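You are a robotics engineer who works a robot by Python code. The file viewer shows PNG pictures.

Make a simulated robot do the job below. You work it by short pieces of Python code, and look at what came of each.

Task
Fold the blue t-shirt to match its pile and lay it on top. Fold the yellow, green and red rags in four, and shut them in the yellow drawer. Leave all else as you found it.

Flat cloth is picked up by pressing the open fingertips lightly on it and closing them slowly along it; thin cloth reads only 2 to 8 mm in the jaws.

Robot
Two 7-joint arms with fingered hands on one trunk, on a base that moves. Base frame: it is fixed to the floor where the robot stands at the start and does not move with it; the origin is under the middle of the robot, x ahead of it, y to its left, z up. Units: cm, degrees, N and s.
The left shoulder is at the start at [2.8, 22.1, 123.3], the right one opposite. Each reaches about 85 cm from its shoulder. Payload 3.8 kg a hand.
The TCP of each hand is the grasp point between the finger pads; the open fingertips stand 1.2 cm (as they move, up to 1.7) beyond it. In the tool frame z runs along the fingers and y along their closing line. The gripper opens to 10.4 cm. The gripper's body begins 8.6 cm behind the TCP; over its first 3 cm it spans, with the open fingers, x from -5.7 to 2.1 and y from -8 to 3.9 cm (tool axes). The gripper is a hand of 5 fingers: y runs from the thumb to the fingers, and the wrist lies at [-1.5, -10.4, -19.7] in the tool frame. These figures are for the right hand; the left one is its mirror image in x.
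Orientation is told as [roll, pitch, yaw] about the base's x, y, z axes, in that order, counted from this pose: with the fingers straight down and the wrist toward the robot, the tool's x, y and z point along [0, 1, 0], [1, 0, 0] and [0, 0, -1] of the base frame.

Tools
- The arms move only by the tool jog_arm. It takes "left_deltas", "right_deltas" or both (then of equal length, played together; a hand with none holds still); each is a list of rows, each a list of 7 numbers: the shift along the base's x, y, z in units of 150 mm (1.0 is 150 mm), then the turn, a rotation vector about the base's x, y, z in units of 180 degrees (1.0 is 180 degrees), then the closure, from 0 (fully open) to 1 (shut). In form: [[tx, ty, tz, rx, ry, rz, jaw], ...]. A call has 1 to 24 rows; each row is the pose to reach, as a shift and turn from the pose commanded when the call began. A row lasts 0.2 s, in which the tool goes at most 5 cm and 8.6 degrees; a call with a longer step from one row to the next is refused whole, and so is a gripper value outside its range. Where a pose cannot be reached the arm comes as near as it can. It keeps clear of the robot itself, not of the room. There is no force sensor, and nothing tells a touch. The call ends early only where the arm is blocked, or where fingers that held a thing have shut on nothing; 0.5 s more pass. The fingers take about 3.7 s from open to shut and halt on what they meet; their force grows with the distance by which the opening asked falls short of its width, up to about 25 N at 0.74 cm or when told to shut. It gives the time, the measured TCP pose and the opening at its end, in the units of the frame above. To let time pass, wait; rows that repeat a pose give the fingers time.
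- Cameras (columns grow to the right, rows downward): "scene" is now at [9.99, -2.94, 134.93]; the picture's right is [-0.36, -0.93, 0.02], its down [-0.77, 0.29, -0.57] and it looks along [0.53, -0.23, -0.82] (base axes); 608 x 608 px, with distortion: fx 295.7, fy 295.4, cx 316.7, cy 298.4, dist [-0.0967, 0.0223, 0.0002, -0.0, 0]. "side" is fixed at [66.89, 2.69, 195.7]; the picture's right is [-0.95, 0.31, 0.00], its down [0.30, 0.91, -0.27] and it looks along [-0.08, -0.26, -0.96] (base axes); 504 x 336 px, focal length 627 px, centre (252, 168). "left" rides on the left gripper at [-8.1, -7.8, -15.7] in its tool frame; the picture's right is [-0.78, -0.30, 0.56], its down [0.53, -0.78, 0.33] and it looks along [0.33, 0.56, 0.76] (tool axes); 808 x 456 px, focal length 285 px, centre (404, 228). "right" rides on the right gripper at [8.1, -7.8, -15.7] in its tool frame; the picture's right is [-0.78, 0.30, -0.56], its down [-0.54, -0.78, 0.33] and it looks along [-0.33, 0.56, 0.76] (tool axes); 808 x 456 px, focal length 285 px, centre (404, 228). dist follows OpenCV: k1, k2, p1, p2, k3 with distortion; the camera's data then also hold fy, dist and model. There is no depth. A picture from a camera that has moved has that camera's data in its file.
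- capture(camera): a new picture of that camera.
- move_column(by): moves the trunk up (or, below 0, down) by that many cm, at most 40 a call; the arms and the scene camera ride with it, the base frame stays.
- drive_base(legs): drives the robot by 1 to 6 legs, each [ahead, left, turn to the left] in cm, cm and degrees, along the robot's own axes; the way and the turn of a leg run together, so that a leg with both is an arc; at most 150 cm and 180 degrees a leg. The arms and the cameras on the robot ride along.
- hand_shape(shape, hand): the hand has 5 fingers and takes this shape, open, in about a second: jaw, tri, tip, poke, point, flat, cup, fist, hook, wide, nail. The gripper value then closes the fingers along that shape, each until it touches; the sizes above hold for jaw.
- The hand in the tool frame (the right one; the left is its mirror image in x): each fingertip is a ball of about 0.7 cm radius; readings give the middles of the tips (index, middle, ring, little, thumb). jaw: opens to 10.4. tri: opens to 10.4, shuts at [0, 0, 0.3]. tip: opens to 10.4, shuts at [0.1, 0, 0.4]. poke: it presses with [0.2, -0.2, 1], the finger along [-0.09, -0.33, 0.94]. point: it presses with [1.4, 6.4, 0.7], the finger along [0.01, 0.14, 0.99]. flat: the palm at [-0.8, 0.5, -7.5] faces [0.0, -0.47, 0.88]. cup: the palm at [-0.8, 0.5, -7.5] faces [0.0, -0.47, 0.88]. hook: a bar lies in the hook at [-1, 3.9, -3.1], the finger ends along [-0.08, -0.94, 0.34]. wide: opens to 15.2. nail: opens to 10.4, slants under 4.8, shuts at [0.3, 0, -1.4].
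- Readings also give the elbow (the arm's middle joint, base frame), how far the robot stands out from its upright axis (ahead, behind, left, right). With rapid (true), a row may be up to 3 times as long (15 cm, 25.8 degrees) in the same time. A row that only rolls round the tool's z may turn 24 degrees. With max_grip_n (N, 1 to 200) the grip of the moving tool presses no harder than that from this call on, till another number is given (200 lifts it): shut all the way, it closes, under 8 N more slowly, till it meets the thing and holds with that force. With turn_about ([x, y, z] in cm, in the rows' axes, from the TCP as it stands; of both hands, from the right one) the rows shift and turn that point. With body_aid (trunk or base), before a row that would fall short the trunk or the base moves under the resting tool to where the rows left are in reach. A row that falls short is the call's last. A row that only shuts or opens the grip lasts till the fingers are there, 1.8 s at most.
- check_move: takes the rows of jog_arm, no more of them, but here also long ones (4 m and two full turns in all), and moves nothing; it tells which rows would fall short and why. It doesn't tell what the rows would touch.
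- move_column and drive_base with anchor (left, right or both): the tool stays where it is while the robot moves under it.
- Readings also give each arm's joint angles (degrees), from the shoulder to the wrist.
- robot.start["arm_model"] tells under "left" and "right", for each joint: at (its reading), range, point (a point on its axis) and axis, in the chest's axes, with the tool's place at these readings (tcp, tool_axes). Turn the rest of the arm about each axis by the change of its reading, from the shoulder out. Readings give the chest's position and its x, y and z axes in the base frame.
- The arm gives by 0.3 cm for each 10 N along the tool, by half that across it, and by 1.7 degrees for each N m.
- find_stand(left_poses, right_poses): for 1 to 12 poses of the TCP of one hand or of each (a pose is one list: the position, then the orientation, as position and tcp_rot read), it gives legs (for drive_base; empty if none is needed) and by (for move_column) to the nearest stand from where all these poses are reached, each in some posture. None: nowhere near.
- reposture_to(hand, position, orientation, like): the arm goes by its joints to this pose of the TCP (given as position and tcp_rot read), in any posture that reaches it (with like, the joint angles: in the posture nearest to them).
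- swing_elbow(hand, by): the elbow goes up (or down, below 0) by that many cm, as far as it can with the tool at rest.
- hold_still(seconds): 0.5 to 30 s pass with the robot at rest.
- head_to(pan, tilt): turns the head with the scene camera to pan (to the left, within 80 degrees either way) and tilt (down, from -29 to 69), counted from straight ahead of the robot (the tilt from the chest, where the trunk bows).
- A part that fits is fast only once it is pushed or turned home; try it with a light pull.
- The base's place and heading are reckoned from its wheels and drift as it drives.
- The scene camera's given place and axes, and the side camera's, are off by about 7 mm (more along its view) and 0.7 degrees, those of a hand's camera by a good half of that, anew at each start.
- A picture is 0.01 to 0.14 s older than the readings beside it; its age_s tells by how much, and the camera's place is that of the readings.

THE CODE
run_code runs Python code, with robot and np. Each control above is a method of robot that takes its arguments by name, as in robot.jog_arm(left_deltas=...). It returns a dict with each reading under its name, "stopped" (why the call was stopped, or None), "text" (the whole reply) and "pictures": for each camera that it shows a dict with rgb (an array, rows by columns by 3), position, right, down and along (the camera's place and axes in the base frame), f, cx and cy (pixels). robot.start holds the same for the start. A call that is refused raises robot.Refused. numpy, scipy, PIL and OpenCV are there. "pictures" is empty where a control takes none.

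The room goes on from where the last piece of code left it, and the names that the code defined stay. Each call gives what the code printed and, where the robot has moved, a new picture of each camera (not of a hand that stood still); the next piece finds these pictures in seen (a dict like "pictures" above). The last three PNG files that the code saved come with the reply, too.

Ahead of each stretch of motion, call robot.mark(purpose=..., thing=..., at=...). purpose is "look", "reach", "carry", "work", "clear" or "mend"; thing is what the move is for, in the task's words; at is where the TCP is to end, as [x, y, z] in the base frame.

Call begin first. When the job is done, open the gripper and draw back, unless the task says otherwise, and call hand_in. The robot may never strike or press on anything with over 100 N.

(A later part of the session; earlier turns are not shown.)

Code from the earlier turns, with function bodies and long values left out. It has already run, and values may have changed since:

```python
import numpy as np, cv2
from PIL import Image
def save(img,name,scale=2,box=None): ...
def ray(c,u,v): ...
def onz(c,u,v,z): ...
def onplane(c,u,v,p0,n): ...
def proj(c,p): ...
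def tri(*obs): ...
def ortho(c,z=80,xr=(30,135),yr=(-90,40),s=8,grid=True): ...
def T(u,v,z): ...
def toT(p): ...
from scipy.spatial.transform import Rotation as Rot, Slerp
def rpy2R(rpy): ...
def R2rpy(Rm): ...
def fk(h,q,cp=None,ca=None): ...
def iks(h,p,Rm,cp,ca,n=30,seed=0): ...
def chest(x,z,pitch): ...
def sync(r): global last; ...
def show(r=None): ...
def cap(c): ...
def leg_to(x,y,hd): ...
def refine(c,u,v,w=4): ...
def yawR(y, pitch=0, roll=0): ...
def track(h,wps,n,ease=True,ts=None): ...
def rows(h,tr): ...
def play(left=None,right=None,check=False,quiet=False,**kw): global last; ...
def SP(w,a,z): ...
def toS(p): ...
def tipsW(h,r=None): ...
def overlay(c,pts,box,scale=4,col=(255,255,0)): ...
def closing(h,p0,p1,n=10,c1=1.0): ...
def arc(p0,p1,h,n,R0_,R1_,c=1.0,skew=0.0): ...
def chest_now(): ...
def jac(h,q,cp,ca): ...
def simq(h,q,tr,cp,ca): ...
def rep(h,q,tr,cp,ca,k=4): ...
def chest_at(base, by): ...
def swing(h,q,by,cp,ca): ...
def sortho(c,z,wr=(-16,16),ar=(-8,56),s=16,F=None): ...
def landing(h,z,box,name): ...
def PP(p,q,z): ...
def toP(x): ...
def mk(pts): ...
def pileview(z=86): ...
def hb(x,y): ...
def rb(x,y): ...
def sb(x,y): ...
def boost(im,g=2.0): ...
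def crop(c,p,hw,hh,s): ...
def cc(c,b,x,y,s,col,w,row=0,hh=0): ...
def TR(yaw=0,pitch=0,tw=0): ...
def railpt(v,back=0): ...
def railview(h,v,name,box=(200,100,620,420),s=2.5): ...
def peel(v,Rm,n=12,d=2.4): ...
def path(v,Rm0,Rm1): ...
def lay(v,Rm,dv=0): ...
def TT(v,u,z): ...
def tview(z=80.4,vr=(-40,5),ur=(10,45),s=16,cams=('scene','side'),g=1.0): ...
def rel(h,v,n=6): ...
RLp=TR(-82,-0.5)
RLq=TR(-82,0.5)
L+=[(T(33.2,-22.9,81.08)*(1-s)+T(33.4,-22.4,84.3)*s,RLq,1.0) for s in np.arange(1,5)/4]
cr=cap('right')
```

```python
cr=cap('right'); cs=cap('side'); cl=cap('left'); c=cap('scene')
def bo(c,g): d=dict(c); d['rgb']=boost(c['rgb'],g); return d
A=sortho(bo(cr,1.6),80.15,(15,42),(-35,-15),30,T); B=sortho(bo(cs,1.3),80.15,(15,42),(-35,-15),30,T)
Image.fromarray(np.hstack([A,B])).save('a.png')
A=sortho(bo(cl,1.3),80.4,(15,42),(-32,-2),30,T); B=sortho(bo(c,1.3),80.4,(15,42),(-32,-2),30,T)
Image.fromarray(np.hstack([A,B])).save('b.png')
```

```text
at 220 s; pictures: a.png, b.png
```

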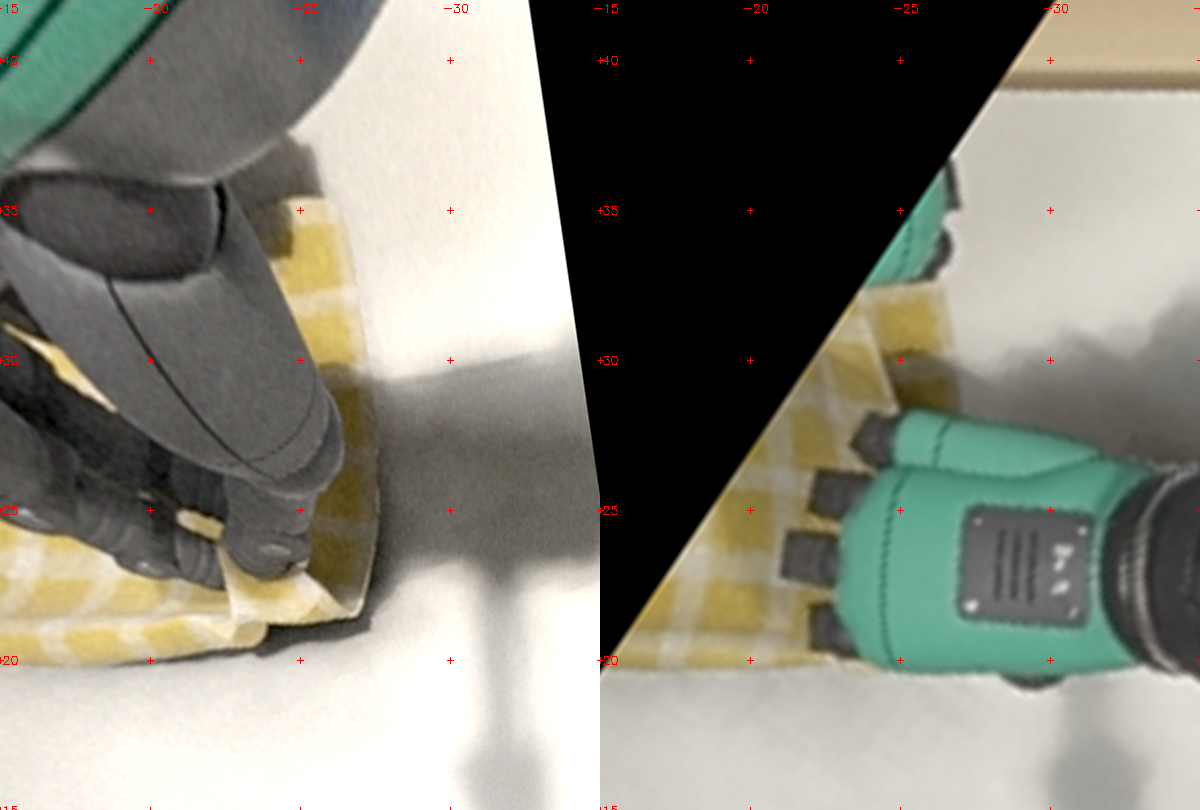

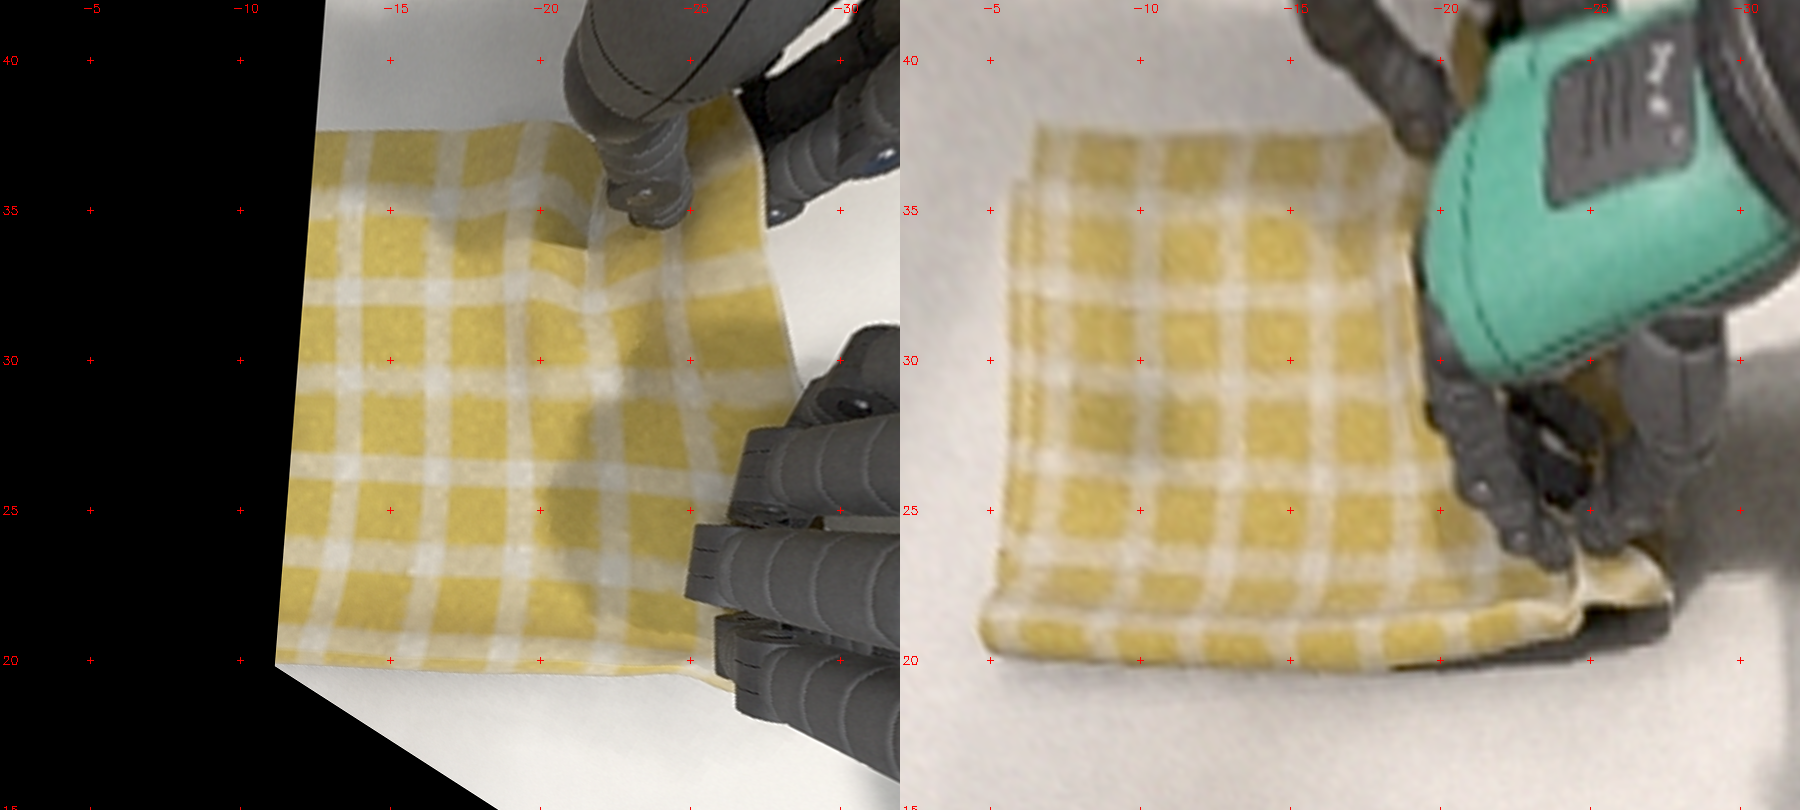

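```python
RLq=TR(-82,5)
robot.mark(purpose='mend',thing='yellow rag',at=list(T(32.3,-22.3,81.2)))
L=track('left',[(T(33.0,-21.3,82.3),TR(-82,2),1.0)],3,ease=False)
sl=Slerp([0,1],Rot.from_matrix(np.array([TR(-82,2),RLq])))
L+=[(T(33.0,-21.3,82.3)*(1-s)+T(32.3,-22.3,82.8)*s,sl(s).as_matrix(),1-0.48*s) for s in np.arange(1,10)/9]
r=play(L)
print([toT(p).round(2) for p in tipsW('left')])
landing('left',80.3,(300,170,600,400),'a.png')
cr=cap('right');save(boost(cr['rgb'],1.6),'b.png',5,(330,220,600,420))
```

```text
stopped: None t 222.5 base [24.65, -26.11, 15.5] out [64.0, 38.0, 41.0, 39.0] chest [25.7, -26.14, 115.46] pitch 8.0 trunk [-22.6, 23.0]
  left p [77.8, -1.29, 82.82] T [ 32.3 -22.3  82.8] rot [0.1, 5.0, -66.1] w 4.72 q [62, 25, -48, 69, 76, -79, -53] elbT [  3.   0. 100.]
  right p [68.92, -7.12, 84.12] T [ 22.2 -25.5  84.1] rot [-0.1, -3.5, 101.8] w 0.56 q [88, 27, -96, 90, 102, -43, -33] elbT [  6. -65. 110.]
  err left [ 0.05 -0.03  0.02] tips [[-0.58, 3.25, 0.46], [1.14, 3.18, 0.4], [2.72, 3.22, 0.05], [4.33, 3.41, -1.2], [0.09, -3.19, 0.34]]
[array([ 32.22, -25.59,  82.08]), array([ 33.91, -25.28,  82.15]), array([ 35.48, -25.13,  82.49]), array([ 37.12, -25.2 ,  83.73]), array([ 31.98, -19.15,  82.76])]
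at 222 s; pictures: scene, left, side, a.png, b.png
```

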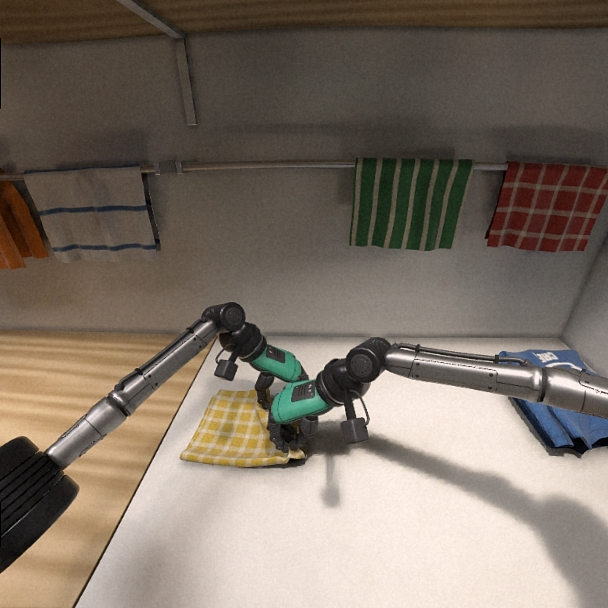

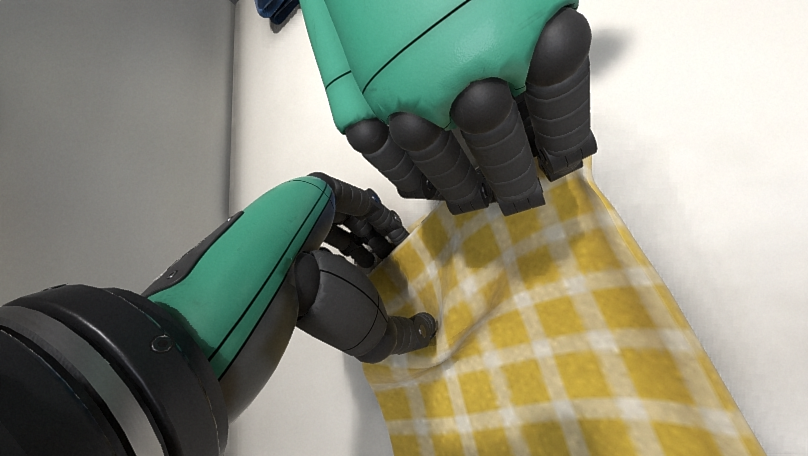

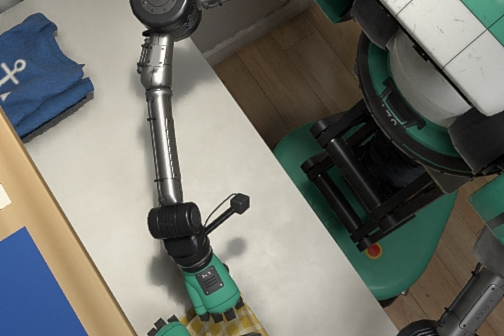

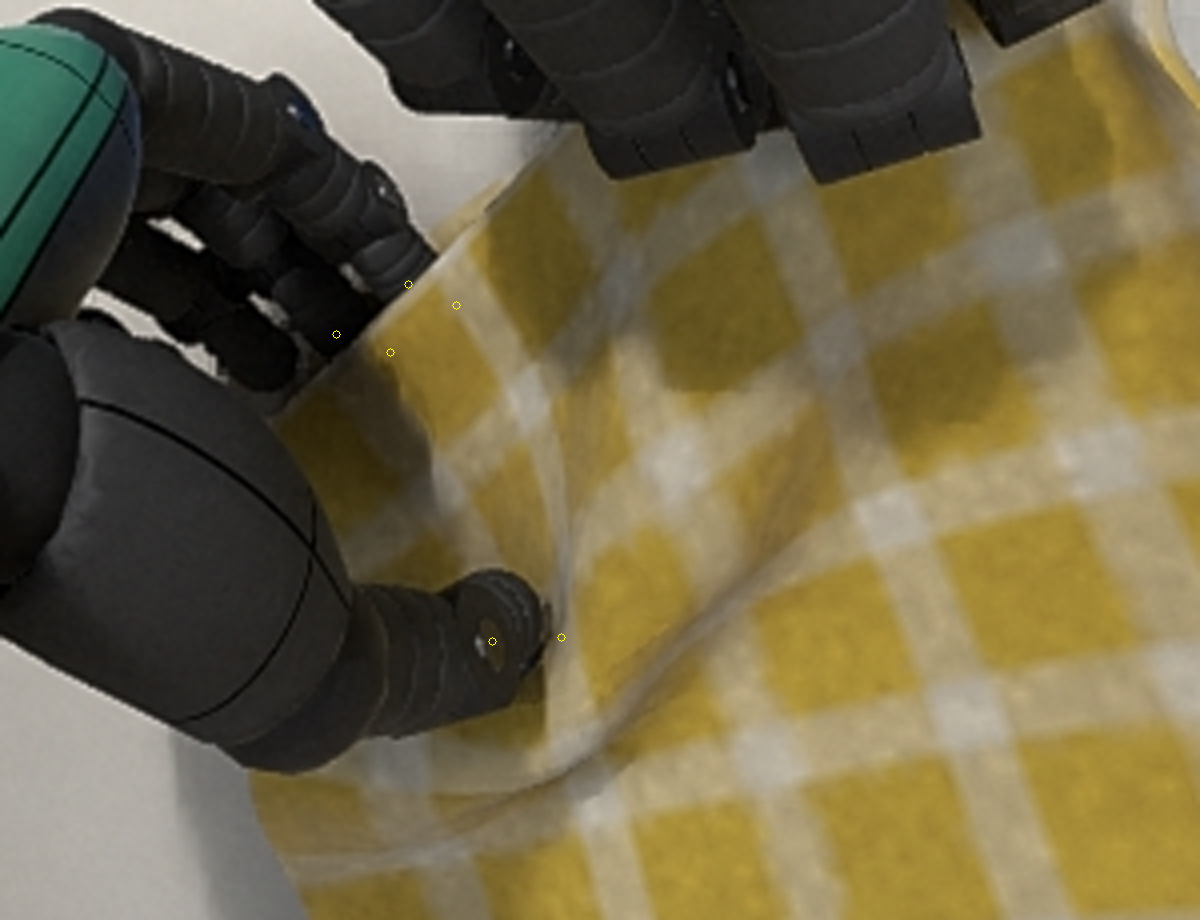

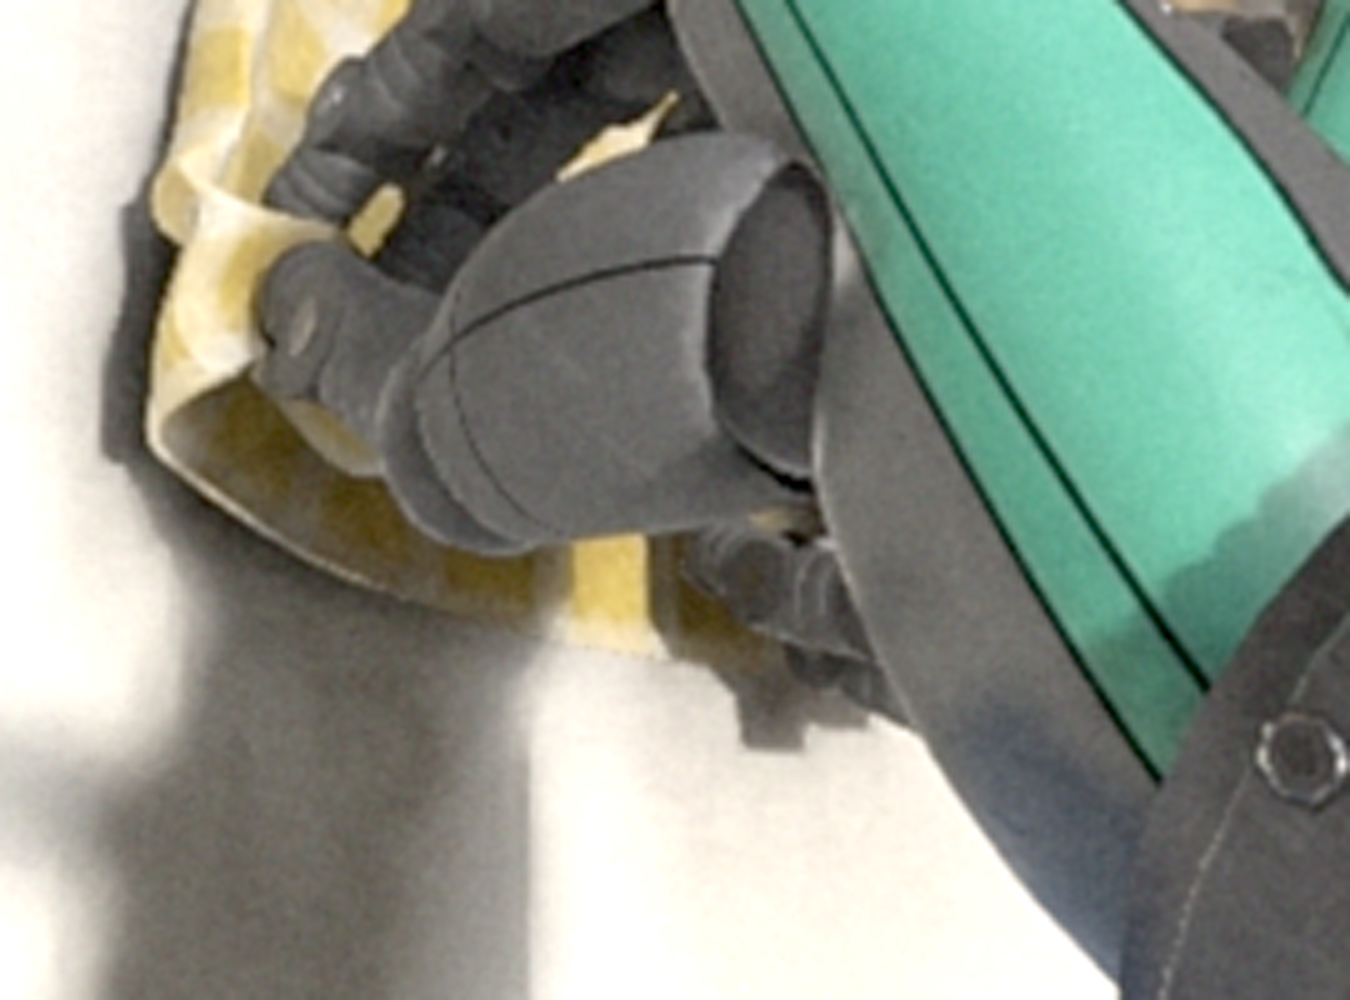

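```python
L=track('left',[(T(32.2,-22.5,81.15),RLq,0.52)],4)
r=play(L)
print([toT(p).round(2) for p in tipsW('left')])
landing('left',80.3,(300,170,600,400),'a.png')
cr=cap('right');save(boost(cr['rgb'],1.6),'b.png',5,(330,220,600,420))
```

```text
stopped: None t 223.8 base [24.65, -26.11, 15.5] out [64.0, 38.0, 40.0, 39.0] chest [25.61, -26.13, 115.46] pitch 7.9 trunk [-22.6, 23.0]
  left p [77.78, -1.57, 81.55] T [ 32.2 -22.6  81.6] rot [0.2, 4.5, -66.1] w 4.78 q [61, 25, -48, 68, 76, -77, -55] elbT [  3.   0. 100.]
  right p [68.86, -7.13, 84.14] T [ 22.1 -25.5  84.1] rot [-0.1, -3.6, 101.8] w 0.56 q [88, 27, -96, 90, 102, -43, -33] elbT [  6. -65. 110.]
  err left [ 0.07 -0.09  0.4 ] tips [[-0.62, 3.12, 0.38], [1.04, 3.16, 0.43], [2.72, 3.22, 0.05], [4.33, 3.41, -1.2], [-0.02, -3.21, 0.36]]
[array([ 32.07, -25.74,  80.92]), array([ 33.71, -25.54,  80.88]), array([ 35.39, -25.39,  81.26]), array([ 37.02, -25.45,  82.49]), array([ 31.77, -19.41,  81.44])]
at 224 s; pictures: scene, left, side, a.png, b.png
```

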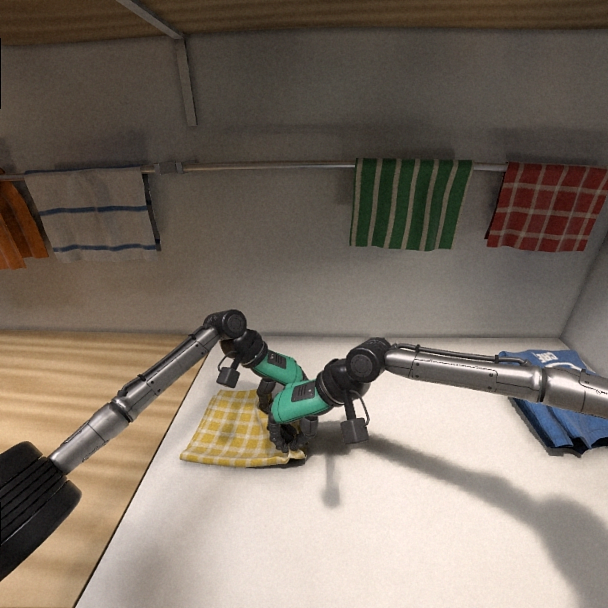

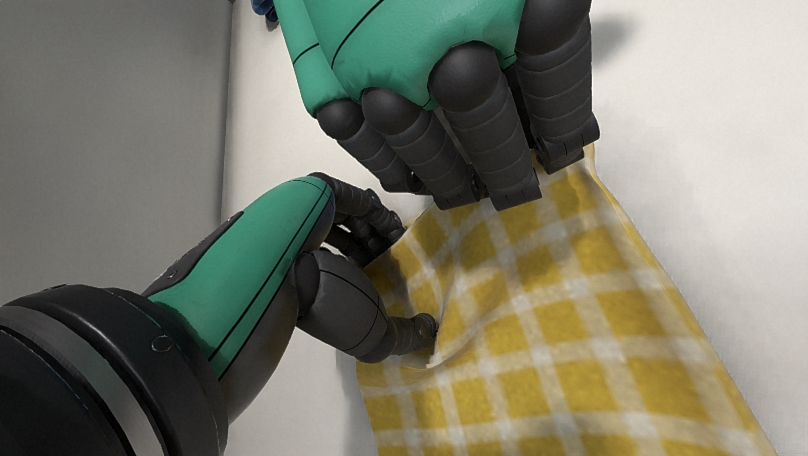

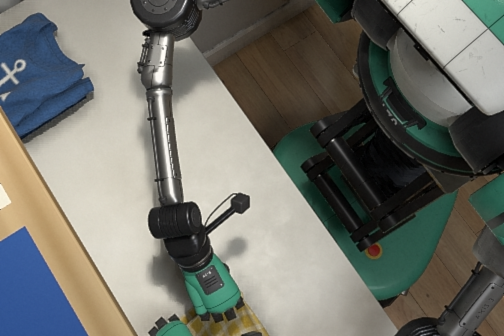

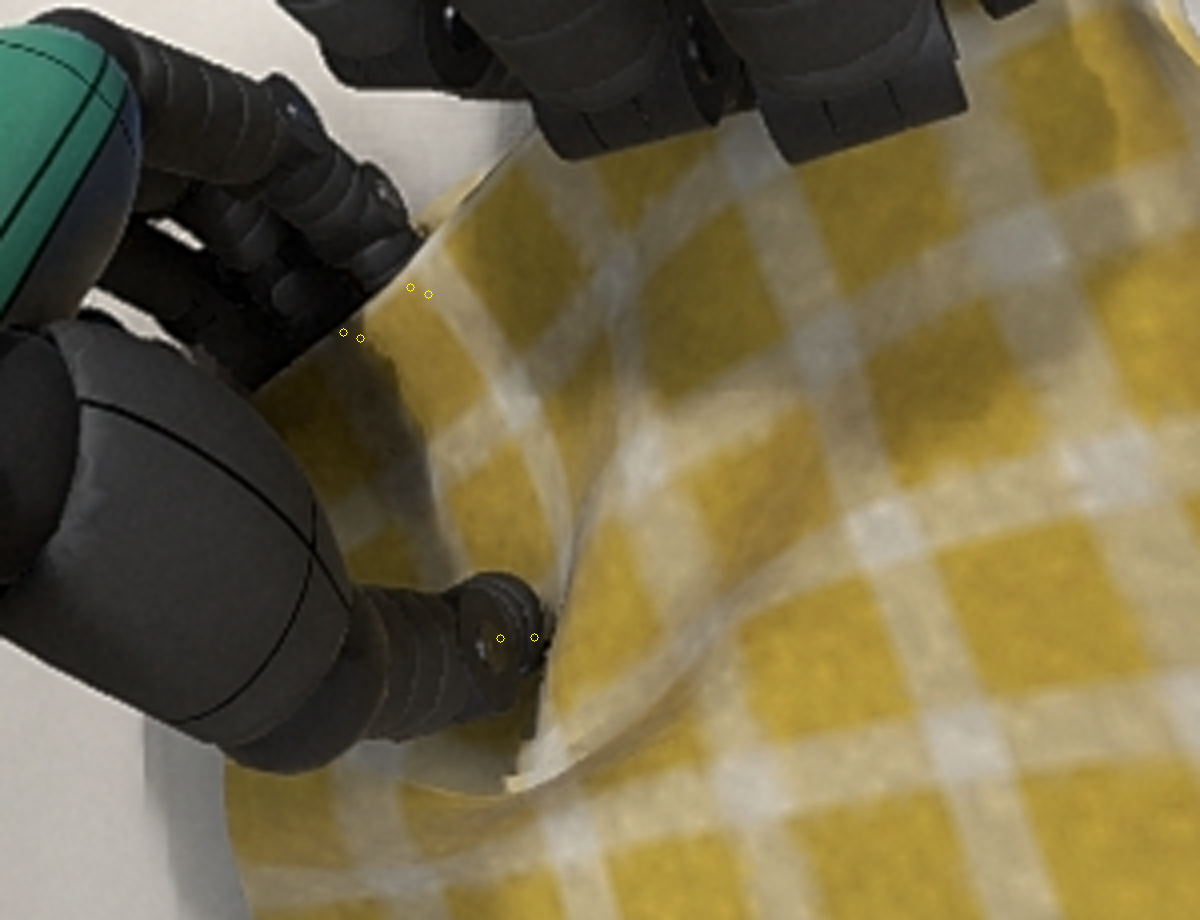

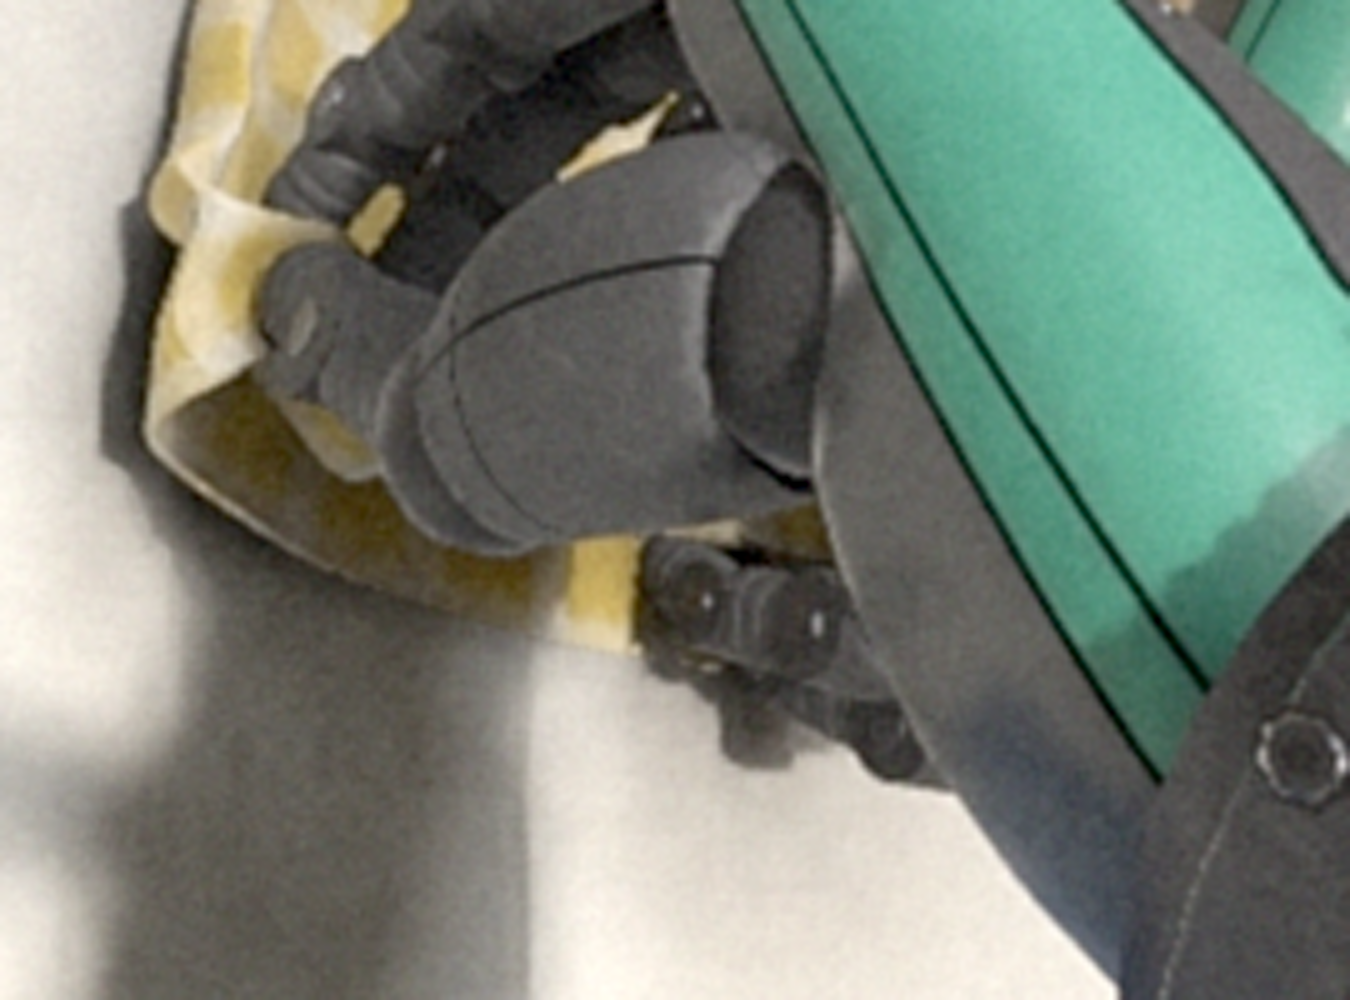

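```python
L=closing('left',T(32.2,-22.5,81.2),T(32.2,-20.8,81.0),13)
r=play(L,max_grip_n=14)
print([toT(p).round(2) for p in tipsW('left')])
landing('left',80.3,(300,170,600,400),'a.png')
cr=cap('right');save(boost(cr['rgb'],1.6),'b.png',5,(330,220,600,420))
```

```text
stopped: None t 227.0 base [24.65, -26.11, 15.5] out [64.0, 38.0, 41.0, 39.0] chest [25.65, -26.15, 115.45] pitch 7.9 trunk [-22.6, 23.0]
  left p [77.36, -0.02, 81.37] T [ 32.3 -21.   81.4] rot [0.1, 4.6, -66.1] w 1.2 q [60, 26, -47, 69, 77, -78, -56] elbT [  2.   1. 100.]
  right p [68.89, -7.13, 84.14] T [ 22.2 -25.5  84.1] rot [-0.1, -3.6, 101.8] w 0.56 q [88, 27, -96, 90, 102, -43, -33] elbT [  6. -65. 110.]
  err left [ 0.11 -0.17  0.37] tips [[-0.59, 1.25, 0.29], [1.11, 1.38, 0.28], [2.73, 1.01, -0.06], [4.28, 1.18, -1.2], [-0.16, -0.3, 0.0]]
[array([ 31.85, -22.29,  80.98]), array([ 33.55, -22.18,  80.98]), array([ 35.11, -21.61,  81.35]), array([ 36.68, -21.66,  82.48]), array([ 32.06, -20.72,  81.39])]
at 227 s; pictures: scene, left, side, a.png, b.png
```

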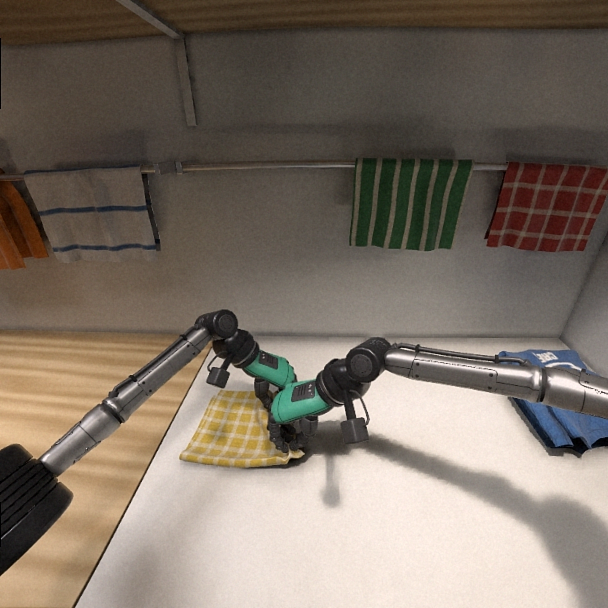

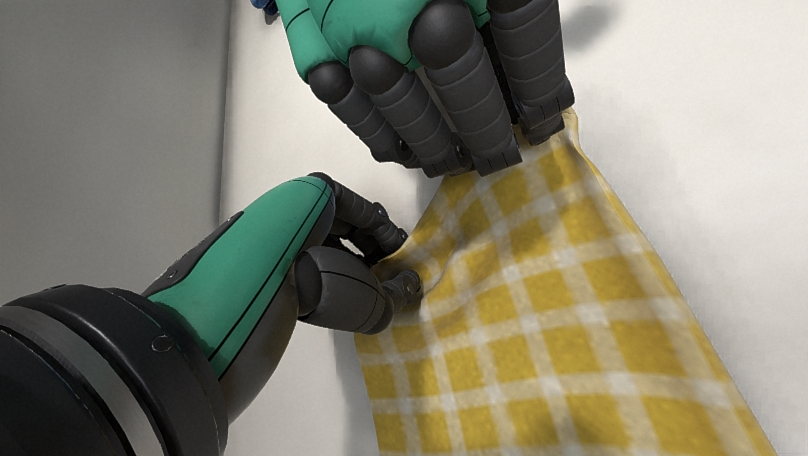

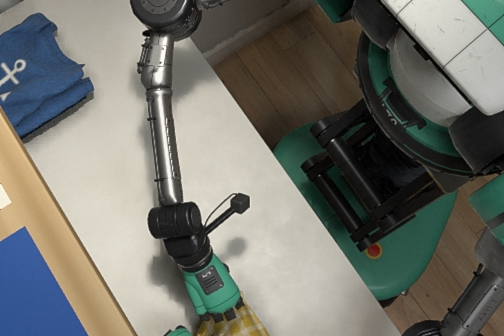

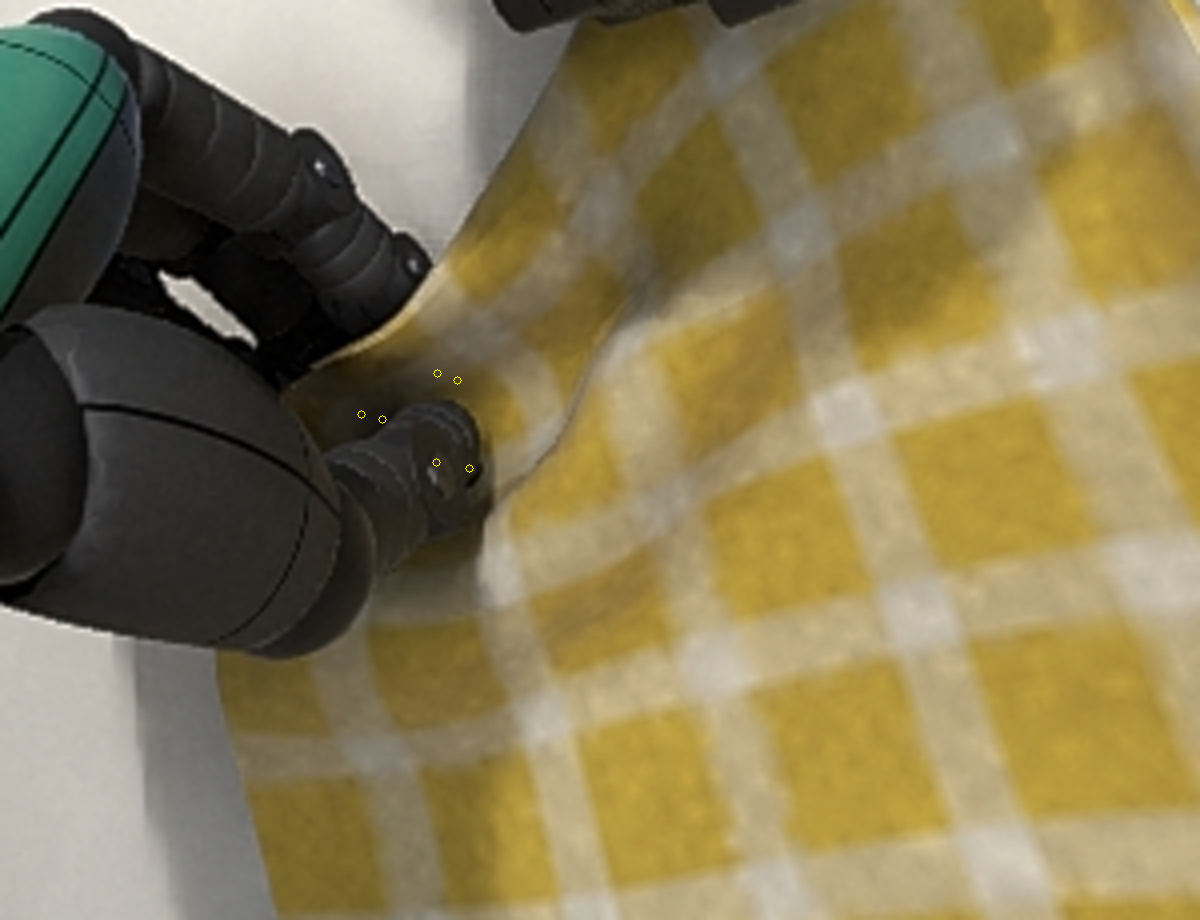

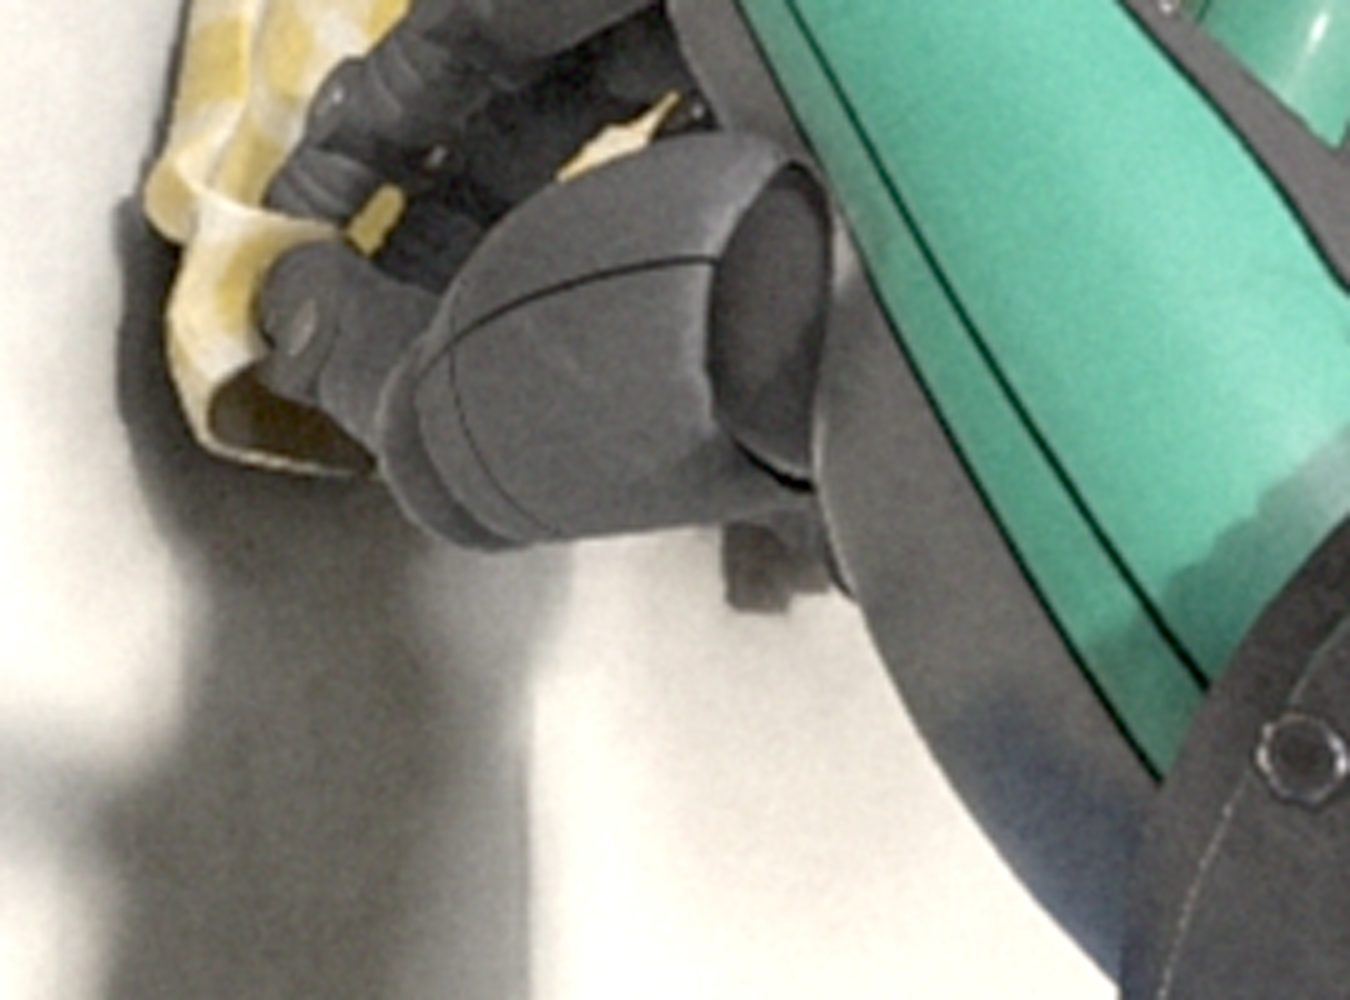

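```python
robot.mark(purpose='work',thing='yellow rag',at=list(T(32.6,-17.6,87)))
L=track('left',[(T(32.4,-20.2,84.5),None,1.0),(T(32.6,-17.6,87),TR(-82,0),1.0)],8)
R_=track('right',[(T(22.2,-23.2,86.5),None,1.0),(T(22.2,-18.3,88),None,1.0)],8)
play(L,R_,check=True)
r=play(L,R_)
cr=cap('right');save(boost(cr['rgb'],1.6),'a.png',4,(300,150,620,420))
c=cap('scene');save(boost(c['rgb'],1.3),'b.png',7,(160,340,340,490))
```

```text
every row is in reach
left fingertips at the last pose, as now bent (base frame): [[76.8, 1.9, 86.7], [78.3, 2.6, 86.7], [79.7, 3.5, 87.0], [81.2, 4.1, 88.3], [76.5, 3.5, 87.0]]
right fingertips at the last pose, as now bent (base frame): [[66.2, 0.8, 87.7], [67.9, 0.8, 87.9], [69.6, 1.0, 88.1], [71.0, 1.4, 89.3], [66.8, -0.4, 88.0]]
stopped: None t 229.3 base [24.65, -26.11, 15.5] out [65.0, 38.0, 43.0, 33.0] chest [25.72, -26.14, 115.37] pitch 8.0 trunk [-22.6, 23.0]
  left p [76.74, 3.34, 87.05] T [ 32.6 -17.6  87. ] rot [-0.2, 0.0, -66.1] w 0.72 q [62, 31, -41, 72, 83, -83, -57] elbT [  2.   3. 101.]
  right p [66.92, -0.16, 88.05] T [ 22.2 -18.3  88. ] rot [-0.1, -3.6, 101.8] w 0.56 q [92, 15, -95, 83, 101, -45, -25] elbT [  8. -59. 111.]
  err left [-0.02 -0.    0.05] tips [[-0.66, 1.17, 0.36], [1.12, 1.18, 0.3], [2.75, 0.82, 0.02], [4.33, 1.04, -1.35], [-0.18, -0.29, 0.1]]
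  err right [-0.02  0.    0.05] tips [[0.59, 1.1, 0.41], [-1.08, 0.65, 0.15], [-2.88, 0.67, 0.02], [-4.38, 0.8, -1.16], [0.16, -0.2, 0.01]]
at 229 s; pictures: scene, right, left, side, a.png, b.png
```

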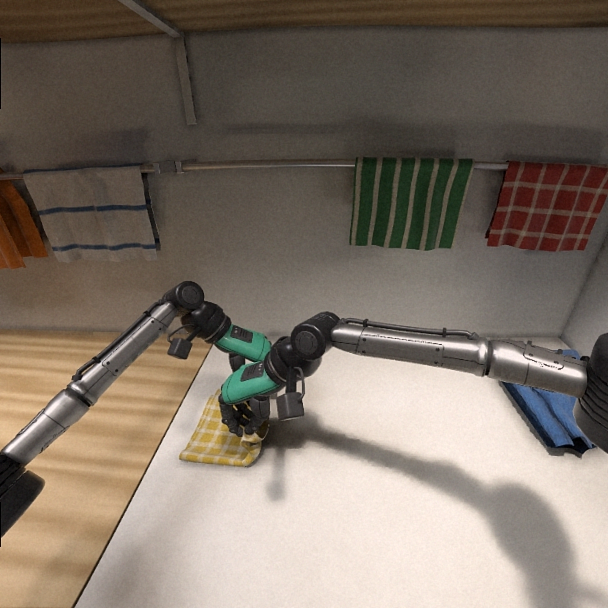

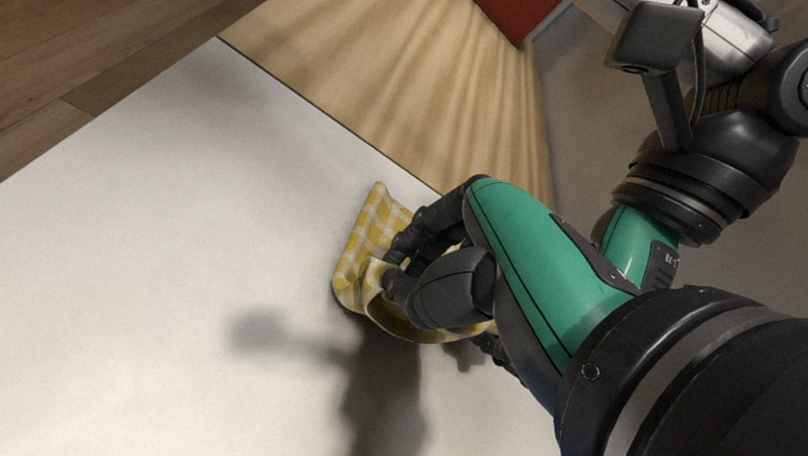

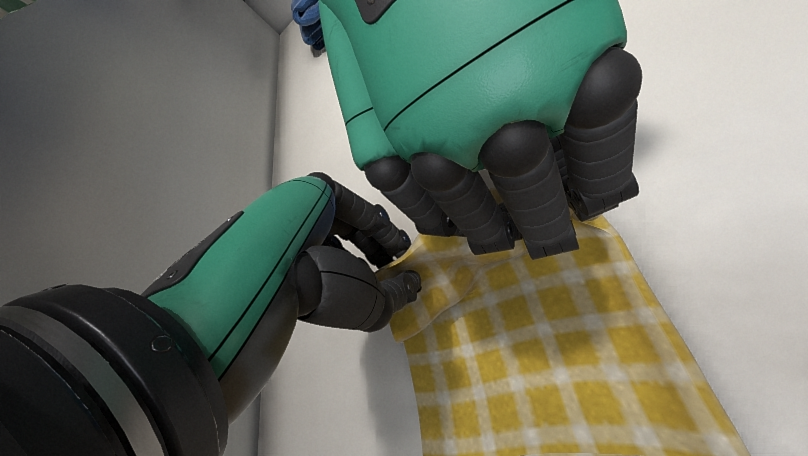

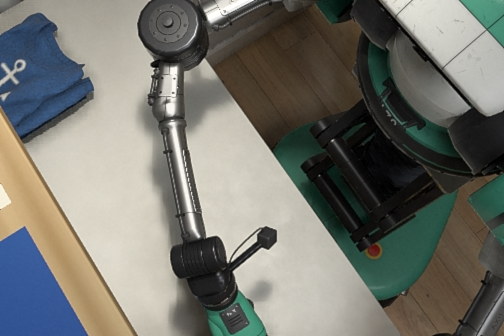

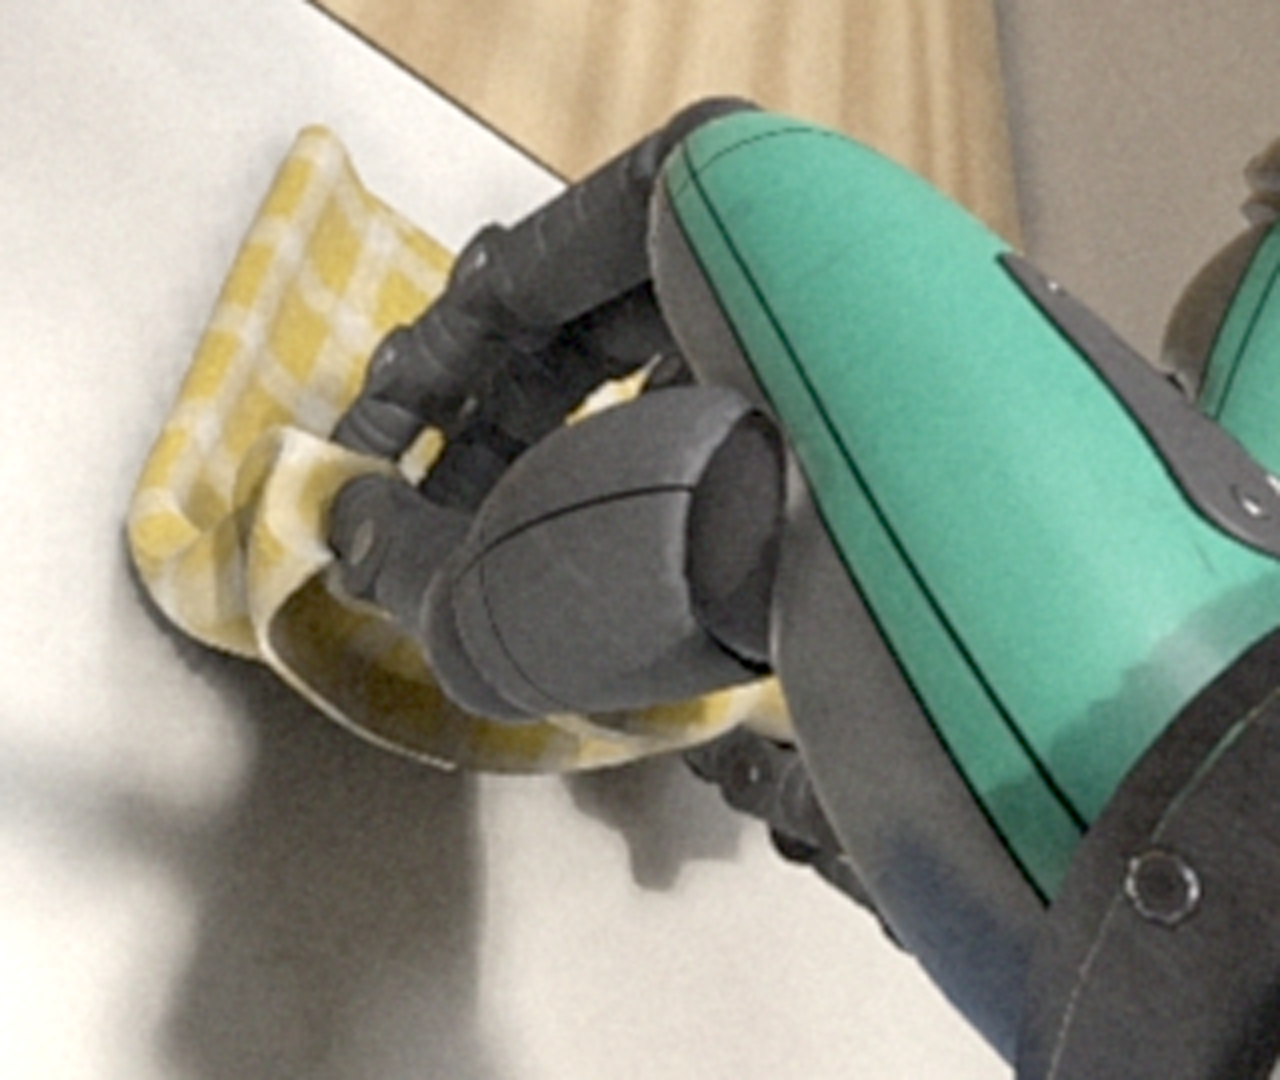

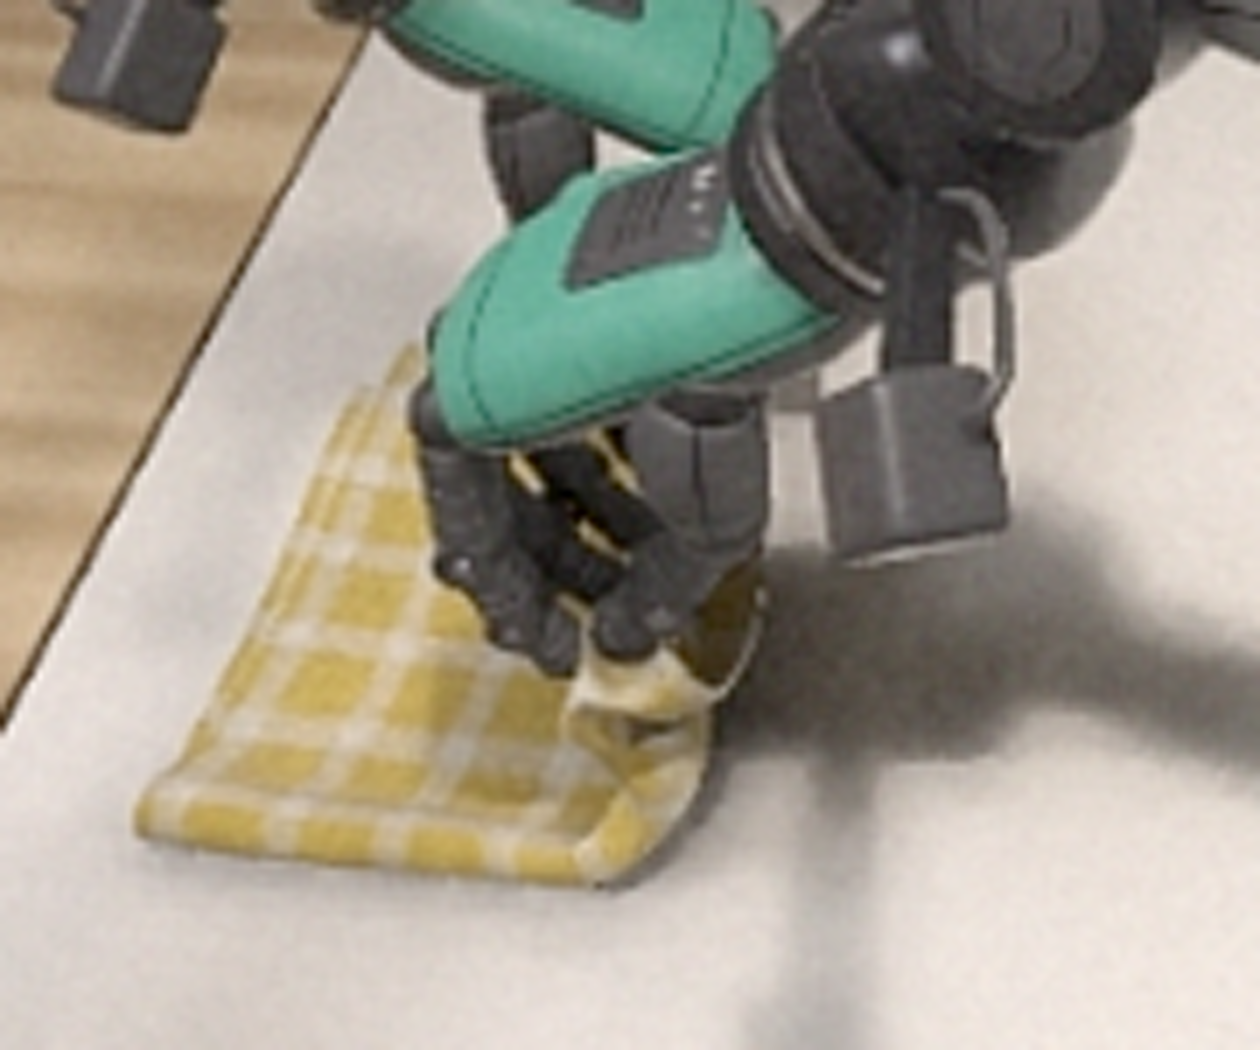

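```python
robot.mark(purpose='work',thing='yellow rag',at=list(T(32.7,-10.3,82.9)))
L=track('left',[(T(32.7,-13.3,86.2),None,1.0),(T(32.7,-10.3,82.9),TR(-82,0),1.0)],8)
R_=track('right',[(T(22.1,-13.2,86.8),None,1.0),(T(22.0,-9.6,83.2),TR(86,0),1.0)],8)
r=play(L,R_)
cr=cap('right');save(boost(cr['rgb'],1.6),'a.png',4,(300,150,620,420))
c=cap('scene');save(boost(c['rgb'],1.3),'b.png',7,(140,340,320,490))
```

```text
stopped: None t 231.3 base [24.65, -26.11, 15.5] out [65.0, 38.0, 45.0, 33.0] chest [25.7, -26.13, 115.36] pitch 8.0 trunk [-22.6, 23.0]
  left p [74.84, 10.42, 82.86] T [ 32.7 -10.3  82.9] rot [-0.2, -0.1, -66.0] w 0.72 q [58, 35, -38, 65, 85, -83, -69] elbT [  0.   5. 101.]
  right p [64.38, 8.14, 83.29] T [22.  -9.6 83.3] rot [-0.4, 0.0, 101.7] w 0.56 q [86, -5, -95, 62, 96, -46, -26] elbT [  7. -49. 108.]
  err left [-0.03  0.03 -0.04] tips [[-0.66, 1.17, 0.36], [1.12, 1.18, 0.3], [2.75, 0.82, 0.02], [4.33, 1.04, -1.35], [-0.18, -0.29, 0.1]]
  err right [-0.   -0.01  0.09] tips [[0.59, 1.1, 0.41], [-1.08, 0.65, 0.15], [-2.88, 0.67, 0.02], [-4.38, 0.8, -1.16], [0.16, -0.2, 0.01]]
at 231 s; pictures: scene, right, left, side, a.png, b.png
```

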